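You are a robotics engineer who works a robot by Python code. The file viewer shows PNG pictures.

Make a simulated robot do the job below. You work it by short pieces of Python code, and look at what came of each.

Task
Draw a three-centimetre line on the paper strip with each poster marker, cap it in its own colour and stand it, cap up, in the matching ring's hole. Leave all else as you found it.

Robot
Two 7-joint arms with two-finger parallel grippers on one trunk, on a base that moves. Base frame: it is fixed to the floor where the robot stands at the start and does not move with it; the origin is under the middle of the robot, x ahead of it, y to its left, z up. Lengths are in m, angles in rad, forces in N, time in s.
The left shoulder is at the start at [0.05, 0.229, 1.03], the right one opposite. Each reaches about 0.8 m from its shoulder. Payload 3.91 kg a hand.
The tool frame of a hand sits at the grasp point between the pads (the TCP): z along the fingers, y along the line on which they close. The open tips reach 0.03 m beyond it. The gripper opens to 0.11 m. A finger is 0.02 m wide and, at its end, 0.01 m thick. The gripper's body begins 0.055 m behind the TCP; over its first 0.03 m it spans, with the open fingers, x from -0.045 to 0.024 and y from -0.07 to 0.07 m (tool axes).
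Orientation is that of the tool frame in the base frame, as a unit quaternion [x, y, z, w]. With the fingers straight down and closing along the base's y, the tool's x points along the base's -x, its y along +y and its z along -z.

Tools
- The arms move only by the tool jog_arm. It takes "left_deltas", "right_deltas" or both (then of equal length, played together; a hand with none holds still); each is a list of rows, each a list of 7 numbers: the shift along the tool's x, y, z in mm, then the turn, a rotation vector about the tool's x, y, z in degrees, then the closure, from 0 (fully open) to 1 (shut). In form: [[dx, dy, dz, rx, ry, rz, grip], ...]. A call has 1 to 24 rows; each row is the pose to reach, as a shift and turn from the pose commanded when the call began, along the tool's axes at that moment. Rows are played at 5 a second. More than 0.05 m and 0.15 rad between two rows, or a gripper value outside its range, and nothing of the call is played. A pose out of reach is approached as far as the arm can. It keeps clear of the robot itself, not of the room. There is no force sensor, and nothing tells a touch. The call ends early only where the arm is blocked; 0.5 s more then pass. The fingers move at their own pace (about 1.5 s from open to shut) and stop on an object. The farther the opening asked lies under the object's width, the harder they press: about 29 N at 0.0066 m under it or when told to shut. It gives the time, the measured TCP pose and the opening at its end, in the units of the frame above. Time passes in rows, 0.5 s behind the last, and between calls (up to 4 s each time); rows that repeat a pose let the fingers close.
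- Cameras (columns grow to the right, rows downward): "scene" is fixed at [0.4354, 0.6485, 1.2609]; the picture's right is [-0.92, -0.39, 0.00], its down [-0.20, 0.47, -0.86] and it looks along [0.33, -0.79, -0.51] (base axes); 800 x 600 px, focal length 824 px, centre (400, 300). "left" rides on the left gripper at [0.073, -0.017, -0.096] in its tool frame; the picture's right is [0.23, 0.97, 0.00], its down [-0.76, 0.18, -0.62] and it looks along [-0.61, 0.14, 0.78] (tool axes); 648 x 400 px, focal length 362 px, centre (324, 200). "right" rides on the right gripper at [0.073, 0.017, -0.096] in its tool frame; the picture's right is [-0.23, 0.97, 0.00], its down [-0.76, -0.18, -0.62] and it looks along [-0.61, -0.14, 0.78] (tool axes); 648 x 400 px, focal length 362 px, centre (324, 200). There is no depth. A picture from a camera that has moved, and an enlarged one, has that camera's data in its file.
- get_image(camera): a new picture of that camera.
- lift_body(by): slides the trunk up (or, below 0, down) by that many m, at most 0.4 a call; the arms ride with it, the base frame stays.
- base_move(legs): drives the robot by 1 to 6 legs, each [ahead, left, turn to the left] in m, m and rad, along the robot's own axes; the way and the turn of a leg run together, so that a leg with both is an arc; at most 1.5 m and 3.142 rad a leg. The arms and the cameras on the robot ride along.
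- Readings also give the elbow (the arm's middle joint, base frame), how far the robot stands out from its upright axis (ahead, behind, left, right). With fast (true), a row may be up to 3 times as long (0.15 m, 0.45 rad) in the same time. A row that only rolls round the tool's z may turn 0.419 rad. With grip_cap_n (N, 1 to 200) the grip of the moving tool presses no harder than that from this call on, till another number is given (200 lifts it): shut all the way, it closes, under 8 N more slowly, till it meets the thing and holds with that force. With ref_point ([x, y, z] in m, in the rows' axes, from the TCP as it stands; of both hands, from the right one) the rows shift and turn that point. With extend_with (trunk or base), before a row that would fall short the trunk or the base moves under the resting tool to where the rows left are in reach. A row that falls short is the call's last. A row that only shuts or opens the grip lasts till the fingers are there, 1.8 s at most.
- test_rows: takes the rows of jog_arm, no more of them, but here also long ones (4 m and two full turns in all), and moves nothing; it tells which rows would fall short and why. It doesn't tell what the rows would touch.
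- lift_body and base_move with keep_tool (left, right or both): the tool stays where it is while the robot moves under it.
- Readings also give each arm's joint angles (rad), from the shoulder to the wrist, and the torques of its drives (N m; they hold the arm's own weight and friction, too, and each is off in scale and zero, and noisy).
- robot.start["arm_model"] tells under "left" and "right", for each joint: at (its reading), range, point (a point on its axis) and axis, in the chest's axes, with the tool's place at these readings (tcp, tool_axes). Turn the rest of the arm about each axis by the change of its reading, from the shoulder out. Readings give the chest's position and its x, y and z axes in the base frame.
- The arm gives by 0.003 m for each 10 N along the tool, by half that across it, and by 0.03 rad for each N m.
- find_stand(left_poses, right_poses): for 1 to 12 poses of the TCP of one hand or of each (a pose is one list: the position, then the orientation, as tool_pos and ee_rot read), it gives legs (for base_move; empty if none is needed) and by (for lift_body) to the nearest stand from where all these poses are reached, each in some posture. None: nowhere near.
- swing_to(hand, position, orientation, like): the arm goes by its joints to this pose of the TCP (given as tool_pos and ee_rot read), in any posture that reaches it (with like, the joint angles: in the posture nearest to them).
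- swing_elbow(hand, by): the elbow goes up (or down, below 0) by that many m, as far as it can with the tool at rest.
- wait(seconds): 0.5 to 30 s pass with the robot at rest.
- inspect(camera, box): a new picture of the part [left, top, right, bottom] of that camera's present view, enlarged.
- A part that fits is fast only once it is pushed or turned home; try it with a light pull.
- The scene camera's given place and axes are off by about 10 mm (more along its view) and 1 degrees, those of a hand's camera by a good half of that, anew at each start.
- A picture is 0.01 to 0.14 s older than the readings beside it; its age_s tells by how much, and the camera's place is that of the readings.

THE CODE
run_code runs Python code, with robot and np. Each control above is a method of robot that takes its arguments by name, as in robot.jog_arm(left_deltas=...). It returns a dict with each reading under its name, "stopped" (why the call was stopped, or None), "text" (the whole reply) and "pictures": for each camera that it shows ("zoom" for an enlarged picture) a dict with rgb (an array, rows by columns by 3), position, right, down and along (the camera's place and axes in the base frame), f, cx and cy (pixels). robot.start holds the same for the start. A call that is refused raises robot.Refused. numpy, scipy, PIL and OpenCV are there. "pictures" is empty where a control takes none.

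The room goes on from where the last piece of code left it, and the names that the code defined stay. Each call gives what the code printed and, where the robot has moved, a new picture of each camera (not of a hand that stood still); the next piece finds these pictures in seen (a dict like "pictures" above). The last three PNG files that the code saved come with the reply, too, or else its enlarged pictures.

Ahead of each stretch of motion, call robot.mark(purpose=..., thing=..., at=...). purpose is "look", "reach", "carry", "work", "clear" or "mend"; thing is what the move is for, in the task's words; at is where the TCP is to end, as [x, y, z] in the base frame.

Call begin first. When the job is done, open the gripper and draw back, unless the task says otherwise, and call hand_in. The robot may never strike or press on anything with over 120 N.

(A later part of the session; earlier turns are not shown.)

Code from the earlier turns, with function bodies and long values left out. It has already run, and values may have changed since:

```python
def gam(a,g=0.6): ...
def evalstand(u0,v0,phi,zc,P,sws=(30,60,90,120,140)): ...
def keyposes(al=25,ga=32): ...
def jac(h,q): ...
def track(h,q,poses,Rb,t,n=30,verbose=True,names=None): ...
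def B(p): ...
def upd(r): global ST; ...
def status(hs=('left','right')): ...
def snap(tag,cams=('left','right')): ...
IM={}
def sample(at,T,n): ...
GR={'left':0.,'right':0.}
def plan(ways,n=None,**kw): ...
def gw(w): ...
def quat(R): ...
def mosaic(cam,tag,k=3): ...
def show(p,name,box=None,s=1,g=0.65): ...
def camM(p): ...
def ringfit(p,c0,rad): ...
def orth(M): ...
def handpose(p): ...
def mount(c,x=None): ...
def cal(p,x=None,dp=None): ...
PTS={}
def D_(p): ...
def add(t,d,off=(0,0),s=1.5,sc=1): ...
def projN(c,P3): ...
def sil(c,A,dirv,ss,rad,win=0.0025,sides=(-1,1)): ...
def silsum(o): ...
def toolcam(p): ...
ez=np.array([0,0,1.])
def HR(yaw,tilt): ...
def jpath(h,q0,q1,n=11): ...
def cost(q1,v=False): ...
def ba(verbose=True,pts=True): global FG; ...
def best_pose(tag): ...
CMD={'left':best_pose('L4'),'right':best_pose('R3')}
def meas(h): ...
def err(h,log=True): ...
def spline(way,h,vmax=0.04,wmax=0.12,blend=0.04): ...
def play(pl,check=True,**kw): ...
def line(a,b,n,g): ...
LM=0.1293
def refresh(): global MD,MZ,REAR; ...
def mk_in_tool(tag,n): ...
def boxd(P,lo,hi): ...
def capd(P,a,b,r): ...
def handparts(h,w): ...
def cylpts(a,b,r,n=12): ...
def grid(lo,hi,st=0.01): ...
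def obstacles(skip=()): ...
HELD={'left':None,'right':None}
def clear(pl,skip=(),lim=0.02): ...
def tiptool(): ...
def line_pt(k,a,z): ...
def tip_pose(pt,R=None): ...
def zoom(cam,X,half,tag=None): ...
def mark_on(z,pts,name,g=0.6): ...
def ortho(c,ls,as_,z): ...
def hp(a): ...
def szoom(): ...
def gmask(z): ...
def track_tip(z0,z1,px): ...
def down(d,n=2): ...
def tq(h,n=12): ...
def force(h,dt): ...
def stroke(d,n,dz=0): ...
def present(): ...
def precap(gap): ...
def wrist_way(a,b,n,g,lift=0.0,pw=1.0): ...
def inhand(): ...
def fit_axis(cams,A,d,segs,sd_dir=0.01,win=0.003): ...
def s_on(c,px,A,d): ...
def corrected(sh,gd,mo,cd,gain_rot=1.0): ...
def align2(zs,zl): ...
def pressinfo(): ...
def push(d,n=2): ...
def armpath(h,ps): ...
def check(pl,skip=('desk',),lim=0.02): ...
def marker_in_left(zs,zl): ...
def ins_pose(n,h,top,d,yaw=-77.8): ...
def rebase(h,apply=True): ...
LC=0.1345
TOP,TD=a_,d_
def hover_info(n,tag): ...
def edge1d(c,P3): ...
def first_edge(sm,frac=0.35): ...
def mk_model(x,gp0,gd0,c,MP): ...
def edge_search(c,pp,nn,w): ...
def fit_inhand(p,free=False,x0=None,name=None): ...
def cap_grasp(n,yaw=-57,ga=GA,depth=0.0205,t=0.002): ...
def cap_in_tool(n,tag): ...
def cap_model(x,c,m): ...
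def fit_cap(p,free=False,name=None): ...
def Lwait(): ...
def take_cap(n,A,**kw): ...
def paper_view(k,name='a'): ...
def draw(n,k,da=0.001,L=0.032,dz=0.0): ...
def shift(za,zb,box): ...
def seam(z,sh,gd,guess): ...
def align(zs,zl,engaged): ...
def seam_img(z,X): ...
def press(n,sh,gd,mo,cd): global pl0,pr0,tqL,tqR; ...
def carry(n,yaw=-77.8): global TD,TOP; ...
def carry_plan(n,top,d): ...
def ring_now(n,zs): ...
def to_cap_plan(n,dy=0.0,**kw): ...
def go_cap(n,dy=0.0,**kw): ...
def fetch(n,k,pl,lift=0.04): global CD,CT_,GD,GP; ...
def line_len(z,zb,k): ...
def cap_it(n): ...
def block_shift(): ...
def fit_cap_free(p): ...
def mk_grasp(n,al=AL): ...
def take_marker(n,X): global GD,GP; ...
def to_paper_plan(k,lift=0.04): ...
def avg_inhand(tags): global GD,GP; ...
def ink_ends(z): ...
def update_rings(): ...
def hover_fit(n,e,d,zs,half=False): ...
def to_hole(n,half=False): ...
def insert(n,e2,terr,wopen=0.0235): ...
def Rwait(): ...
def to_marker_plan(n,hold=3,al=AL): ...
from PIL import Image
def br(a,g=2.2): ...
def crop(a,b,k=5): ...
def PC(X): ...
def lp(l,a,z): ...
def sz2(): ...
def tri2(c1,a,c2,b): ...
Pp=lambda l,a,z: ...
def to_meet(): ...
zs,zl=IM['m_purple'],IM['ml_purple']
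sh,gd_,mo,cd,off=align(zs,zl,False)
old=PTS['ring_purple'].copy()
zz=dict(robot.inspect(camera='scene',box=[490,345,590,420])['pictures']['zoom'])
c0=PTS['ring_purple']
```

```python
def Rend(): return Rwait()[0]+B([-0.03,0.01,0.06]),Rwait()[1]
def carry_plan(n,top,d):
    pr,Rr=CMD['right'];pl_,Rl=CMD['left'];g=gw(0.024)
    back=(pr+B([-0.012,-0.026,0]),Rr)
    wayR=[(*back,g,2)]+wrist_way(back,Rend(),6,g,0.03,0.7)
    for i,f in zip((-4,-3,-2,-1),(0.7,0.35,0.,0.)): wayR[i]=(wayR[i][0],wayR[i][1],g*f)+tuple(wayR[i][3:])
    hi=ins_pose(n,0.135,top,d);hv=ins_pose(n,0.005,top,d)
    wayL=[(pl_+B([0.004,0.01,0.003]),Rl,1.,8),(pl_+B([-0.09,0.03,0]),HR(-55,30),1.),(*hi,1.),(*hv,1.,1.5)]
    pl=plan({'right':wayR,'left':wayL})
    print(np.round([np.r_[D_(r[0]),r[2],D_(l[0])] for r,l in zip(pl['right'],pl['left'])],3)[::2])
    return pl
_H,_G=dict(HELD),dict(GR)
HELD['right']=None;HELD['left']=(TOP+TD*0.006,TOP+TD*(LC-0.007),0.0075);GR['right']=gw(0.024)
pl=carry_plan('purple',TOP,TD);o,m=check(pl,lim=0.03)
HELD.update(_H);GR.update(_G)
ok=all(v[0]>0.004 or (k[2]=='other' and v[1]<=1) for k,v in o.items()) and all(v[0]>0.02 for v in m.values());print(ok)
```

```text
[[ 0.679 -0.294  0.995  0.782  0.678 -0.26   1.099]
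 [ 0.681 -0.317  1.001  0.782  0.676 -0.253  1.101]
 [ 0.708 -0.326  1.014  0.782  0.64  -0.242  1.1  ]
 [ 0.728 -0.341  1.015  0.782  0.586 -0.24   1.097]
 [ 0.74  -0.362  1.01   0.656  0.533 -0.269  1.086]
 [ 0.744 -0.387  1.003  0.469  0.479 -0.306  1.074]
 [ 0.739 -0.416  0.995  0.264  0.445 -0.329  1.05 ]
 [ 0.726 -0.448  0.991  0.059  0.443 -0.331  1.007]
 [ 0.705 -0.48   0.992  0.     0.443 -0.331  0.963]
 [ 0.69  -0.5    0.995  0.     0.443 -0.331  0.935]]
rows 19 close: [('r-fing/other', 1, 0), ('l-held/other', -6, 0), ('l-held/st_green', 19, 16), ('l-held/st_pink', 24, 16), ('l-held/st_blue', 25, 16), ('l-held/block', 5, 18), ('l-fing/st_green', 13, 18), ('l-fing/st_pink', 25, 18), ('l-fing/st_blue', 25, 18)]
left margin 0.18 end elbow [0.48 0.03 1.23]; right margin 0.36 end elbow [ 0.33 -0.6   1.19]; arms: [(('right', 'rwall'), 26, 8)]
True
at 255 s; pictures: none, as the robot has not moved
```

```python
e2,te=to_hole('purple');status()
```

```text
rings 5 shift [-0.   -0.01  0.  ] turn 0.1 mrad
  fit n 84 x [ 0.2  0.3  0.4 -2.5] dr -0.13 res 0.2
top [-7.9474 -0.2542 10.1423] [0.4939 0.0028 0.8695]
[[ 0.679 -0.294  0.995  0.782  0.678 -0.26   1.099]
 [ 0.681 -0.317  1.001  0.782  0.676 -0.253  1.101]
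 [ 0.708 -0.326  1.014  0.782  0.64  -0.242  1.1  ]
 [ 0.728 -0.341  1.015  0.782  0.586 -0.24   1.097]
 [ 0.74  -0.362  1.01   0.656  0.533 -0.268  1.086]
 [ 0.744 -0.387  1.003  0.469  0.479 -0.305  1.073]
 [ 0.739 -0.416  0.995  0.264  0.445 -0.328  1.048]
 [ 0.726 -0.448  0.991  0.059  0.442 -0.329  1.006]
 [ 0.705 -0.48   0.992  0.     0.442 -0.329  0.961]
 [ 0.69  -0.5    0.995  0.     0.442 -0.329  0.934]]
rows 19 close: [('r-fing/other', 2, 0), ('l-held/other', -5, 0), ('l-held/st_green', 19, 16), ('l-held/block', 5, 18), ('l-fing/st_green', 12, 18)]
left margin 0.17 end elbow [0.48 0.03 1.23]; right margin 0.36 end elbow [ 0.33 -0.6   1.19]; arms: [(('right', 'rwall'), 26, 8)]
left meas-cmd (tool; mm, mrad) [ 1.7 -1.6  1.5 -1.   2.2 -3.3]
right meas-cmd (tool; mm, mrad) [ 1.3 -1.  -0.2 -1.4 -5.3 -3.1]
left tcp [ 0.4403 -0.3294  0.9316] w 0.0146 elbow [0.477 0.026 1.229] q [ 2.42  0.51 -2.12  2.34  1.72 -0.64  0.75] sw 129
t 259.9 chest [ 0.1228 -0.2358  1.0304] [0.2388, -0.1216, 0.264] [0.665, 0.295, 0.434, 0.343]
rear - ring [-1.855   0.6159  2.8085] dir [-0.0012  0.002  -1.    ]
lateral 1.39 mm slope 7.3 mrad, end lower by 1.00 mm; fix [ 1.0436 -0.8137 -1.0312] => rear - ring [-0.8114 -0.1978  1.7773]
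left tcp [ 0.4403 -0.3294  0.9316] w 0.0146 elbow [0.477 0.026 1.229] q [ 2.42  0.51 -2.12  2.34  1.72 -0.64  0.75] sw 129
right tcp [ 0.6882 -0.501   0.9944] w 0.1103 elbow [ 0.325 -0.597  1.192] q [ 2.17  0.18 -2.19  1.14  2.14 -1.03  0.42] sw 131
t 259.9 chest [ 0.1228 -0.2358  1.0304] [0.2388, -0.1216, 0.264] [0.665, 0.295, 0.434, 0.343]
at 260 s; pictures: scene, right, left, a.png
```

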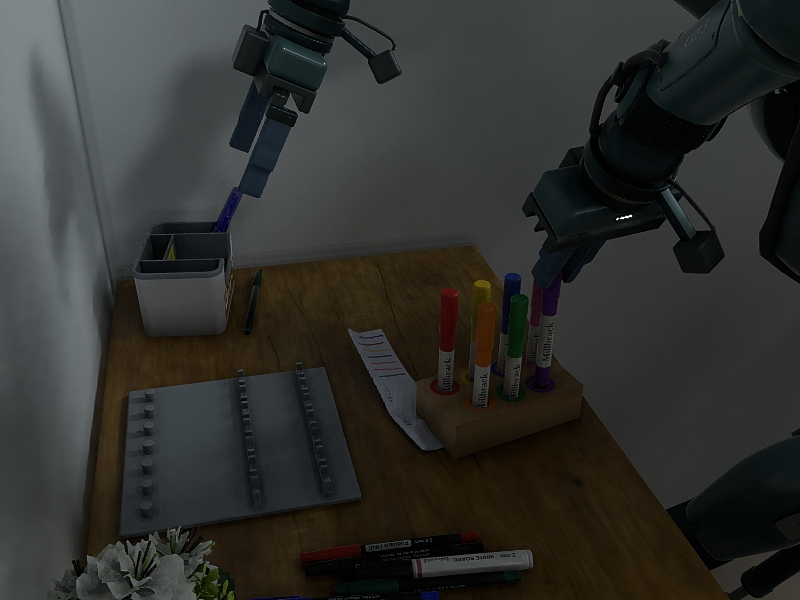

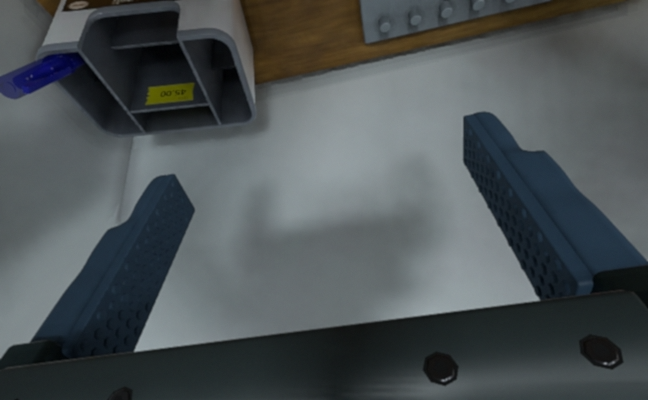

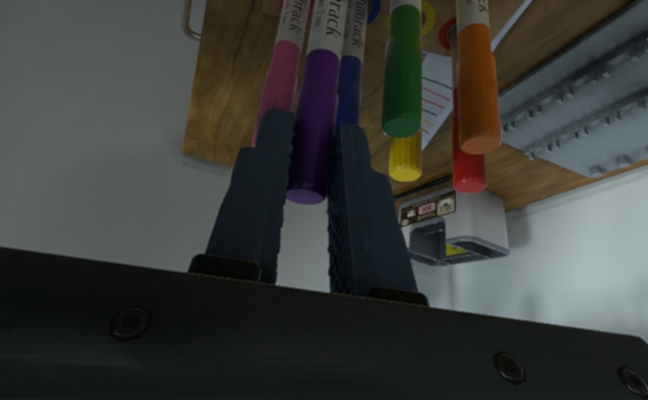

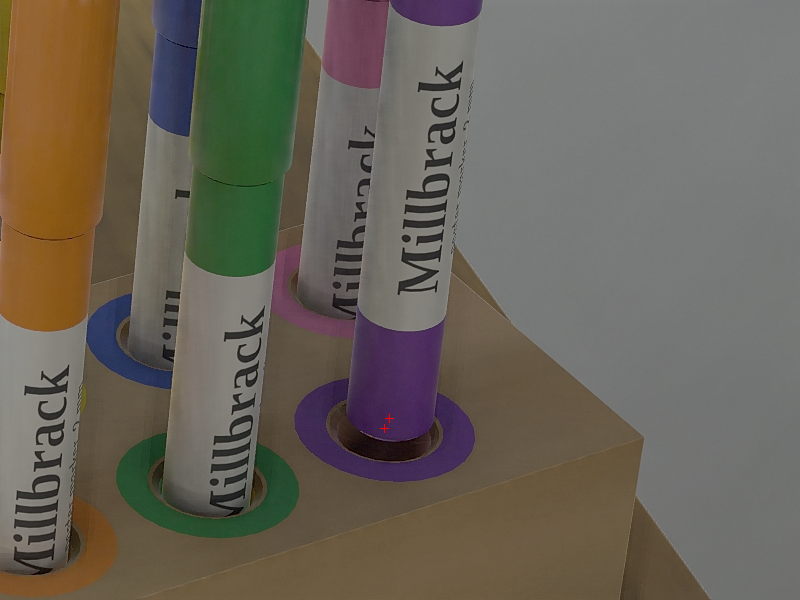

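```python
e2b=e2+np.array(cal(IM['hv_purple'])['right'])*0.0004;e2b[2]=e2[2]
dy=insert('purple',e2b,te);print(dy)
```

```text
rows 8 close: [('l-fing/st_green', 5, 7)]
rear - ring [ -0.461    0.2485 -33.5235] force [ 1.5 -6.7  0. ]
released cap off centre -0.3 mm
-0.00033779109194243326
at 263 s; pictures: scene, left, blk.png
```

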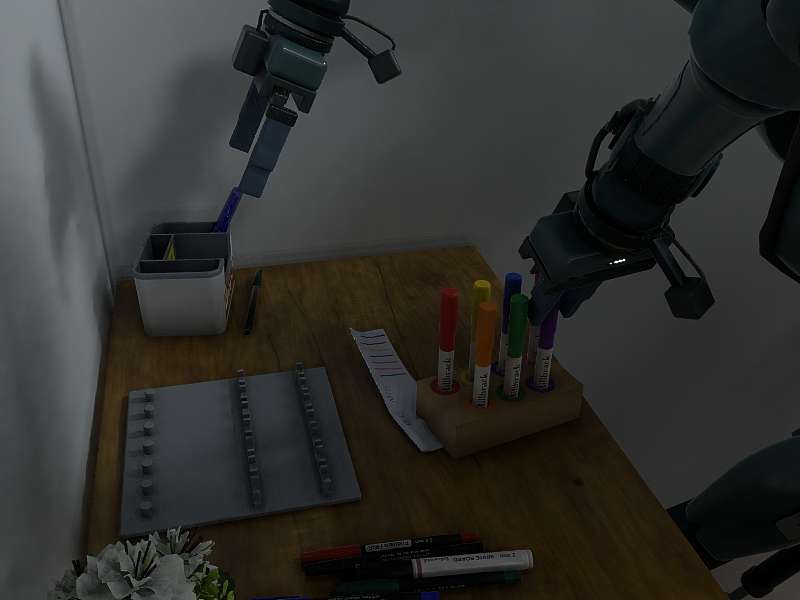

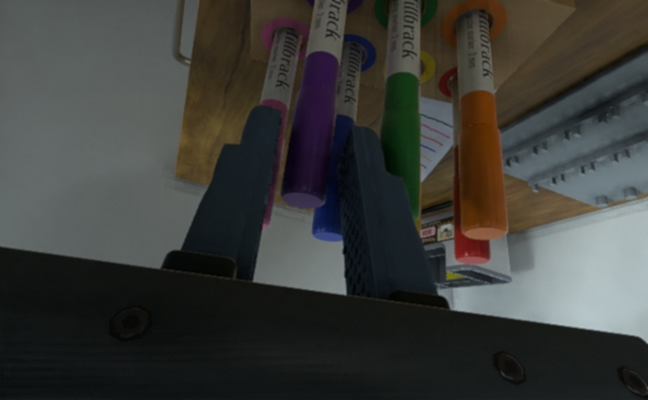

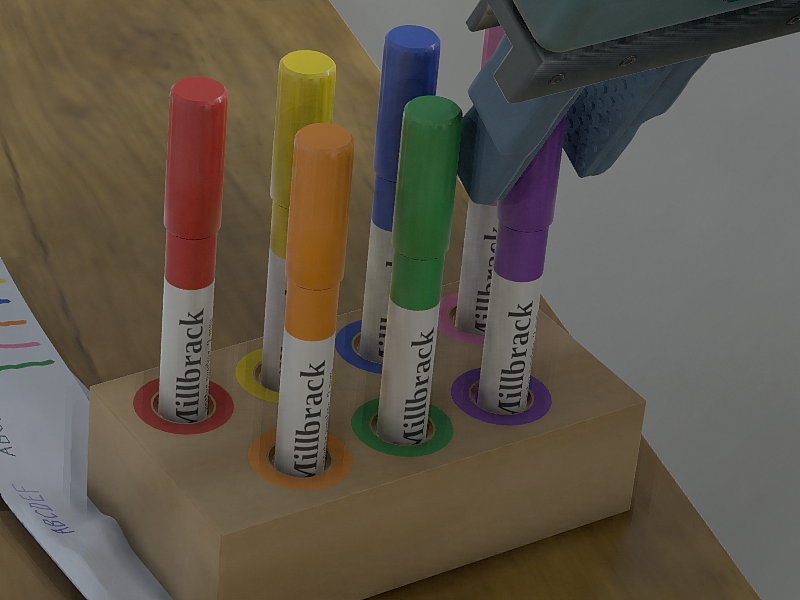

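```python
pc,Rc=CMD['left'];g=GR['left']
way=[(pc+Rc[:,1]*dy+ez*0.004,Rc,g,3),(pc+Rc[:,1]*dy+ez*0.06,Rc,g,2.5),(pc+B([0.01,0.03,0.105]),Rc,0.4,2),(pc+B([0.03,0.08,0.135]),Rc,0.,3)]
pl=plan({'left':way});o,m=check(pl,lim=0.012)
print(np.round([np.r_[D_(r[0]-pc),r[2]] for r in pl['left']],3))
assert all(v[0]>0.002 for v in o.values()) and all(v[0]>0.02 for v in m.values())
robot.mark(purpose='clear',thing='purple poster marker',at=list(pl['left'][-1][0]))
play(pl);err('left');status()
z=dict(robot.inspect(camera='scene',box=[390.,245.,630.,465.])['pictures']['zoom']);Image.fromarray(br(z['rgb'],2.2)).save('a.png')
z=dict(robot.inspect(camera='scene',box=[315.,315.,495.,460.])['pictures']['zoom']);Image.fromarray(br(z['rgb'],2.2)).save('b.png')
Image.fromarray(np.vstack([br(robot.start['pictures']['scene']['rgb'][170:],1.9),br(robot.get_image(camera='scene')['pictures']['scene']['rgb'][170:],1.9)])).save('c.png')
```

```text
rows 13 close: [('l-fing/st_green', 3, 0), ('l-fing/st_purple', 4, 1)]
left margin 0.14 end elbow [0.44 0.14 1.19]; right margin 0.37 end elbow [ 0.32 -0.59  1.19]; arms: []
[[-0.    -0.     0.005  0.786]
 [-0.    -0.     0.019  0.786]
 [-0.    -0.     0.034  0.786]
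 [-0.     0.001  0.05   0.786]
 [ 0.001  0.005  0.065  0.74 ]
 [ 0.005  0.014  0.081  0.604]
 [ 0.008  0.025  0.096  0.467]
 [ 0.012  0.035  0.107  0.357]
 [ 0.016  0.046  0.114  0.273]
 [ 0.021  0.056  0.121  0.189]
 [ 0.025  0.067  0.127  0.105]
 [ 0.029  0.076  0.133  0.028]
 [ 0.03   0.08   0.135  0.   ]]
left meas-cmd (tool; mm, mrad) [ 0.6 -1.4  0.2 -4.3 -0.1  1.1]
left tcp [ 0.471  -0.2495  1.0311] w 0.1099 elbow [0.443 0.141 1.192] q [ 2.55  0.92 -1.96  2.29  2.12 -1.03  0.28] sw 110
right tcp [ 0.6883 -0.5012  0.9945] w 0.1103 elbow [ 0.325 -0.597  1.192] q [ 2.17  0.18 -2.19  1.14  2.14 -1.03  0.42] sw 131
t 265.6 chest [ 0.1233 -0.2349  1.0303] [0.2388, -0.1216, 0.264] [0.665, 0.295, 0.53, 0.344]
at 266 s; pictures: scene, left, a.png, b.png, c.png
```

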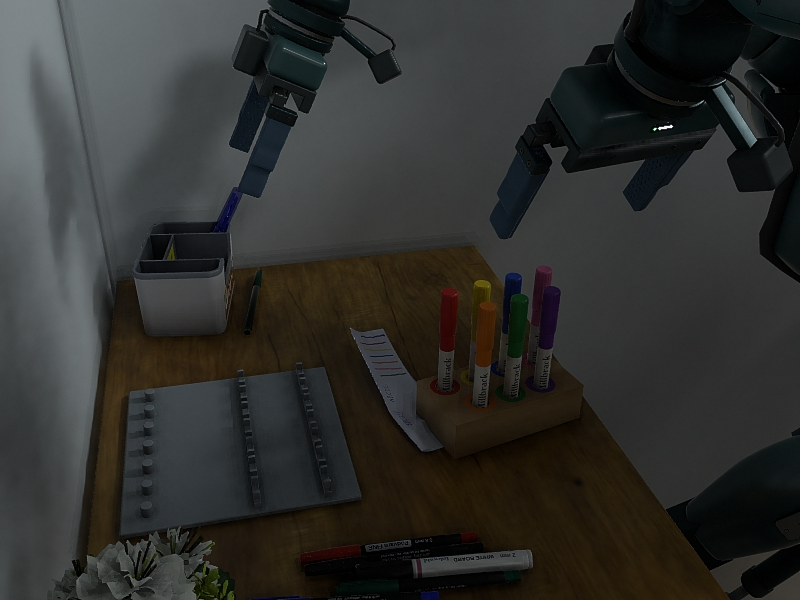

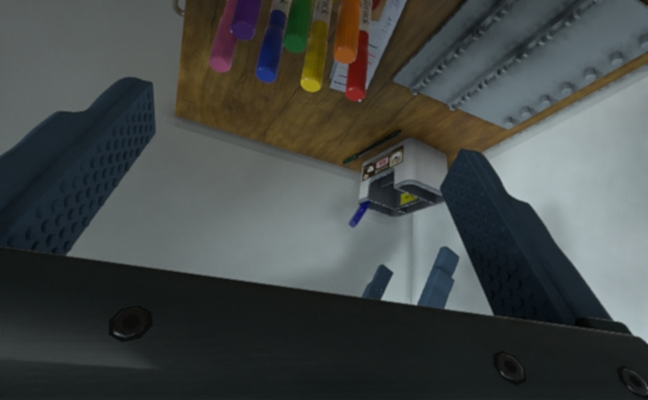

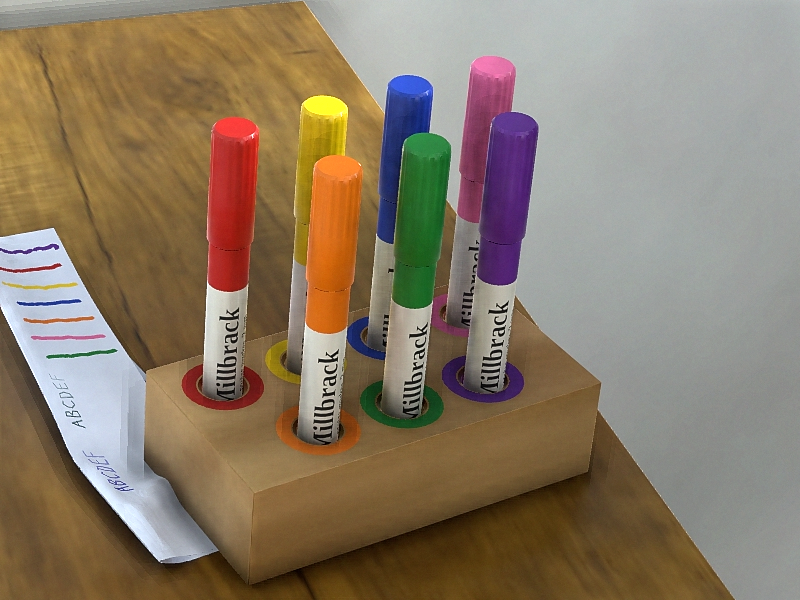

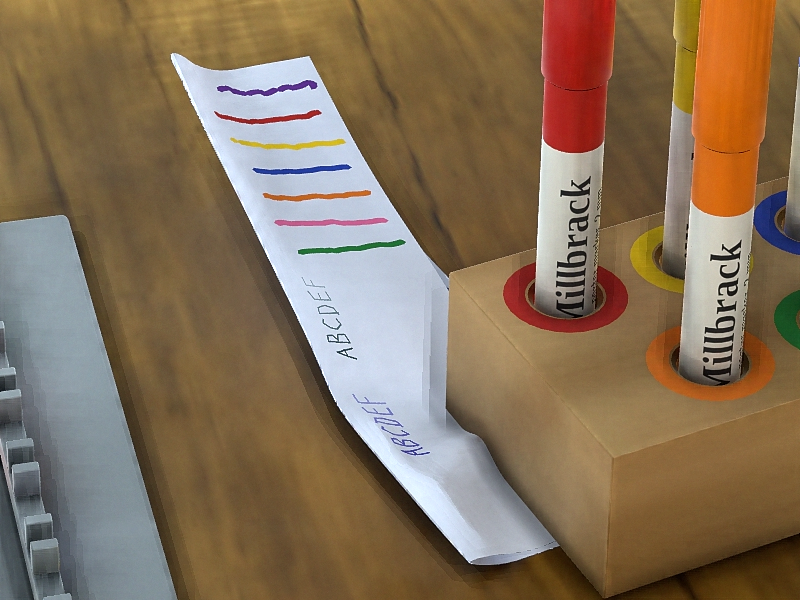

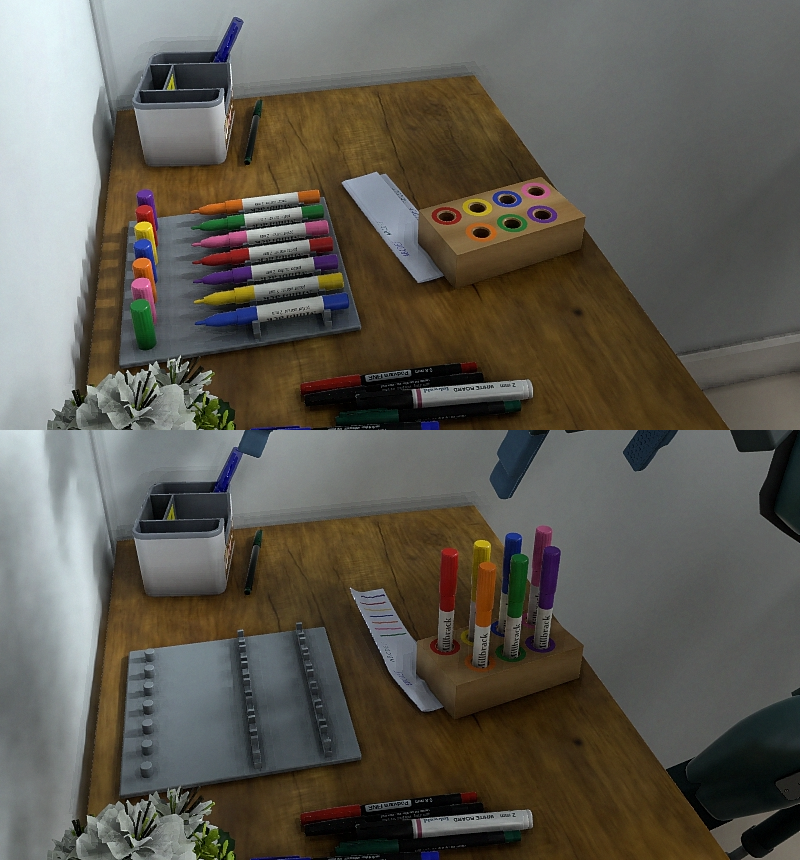

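Request:
hand_in()

```text
Handed in.
```

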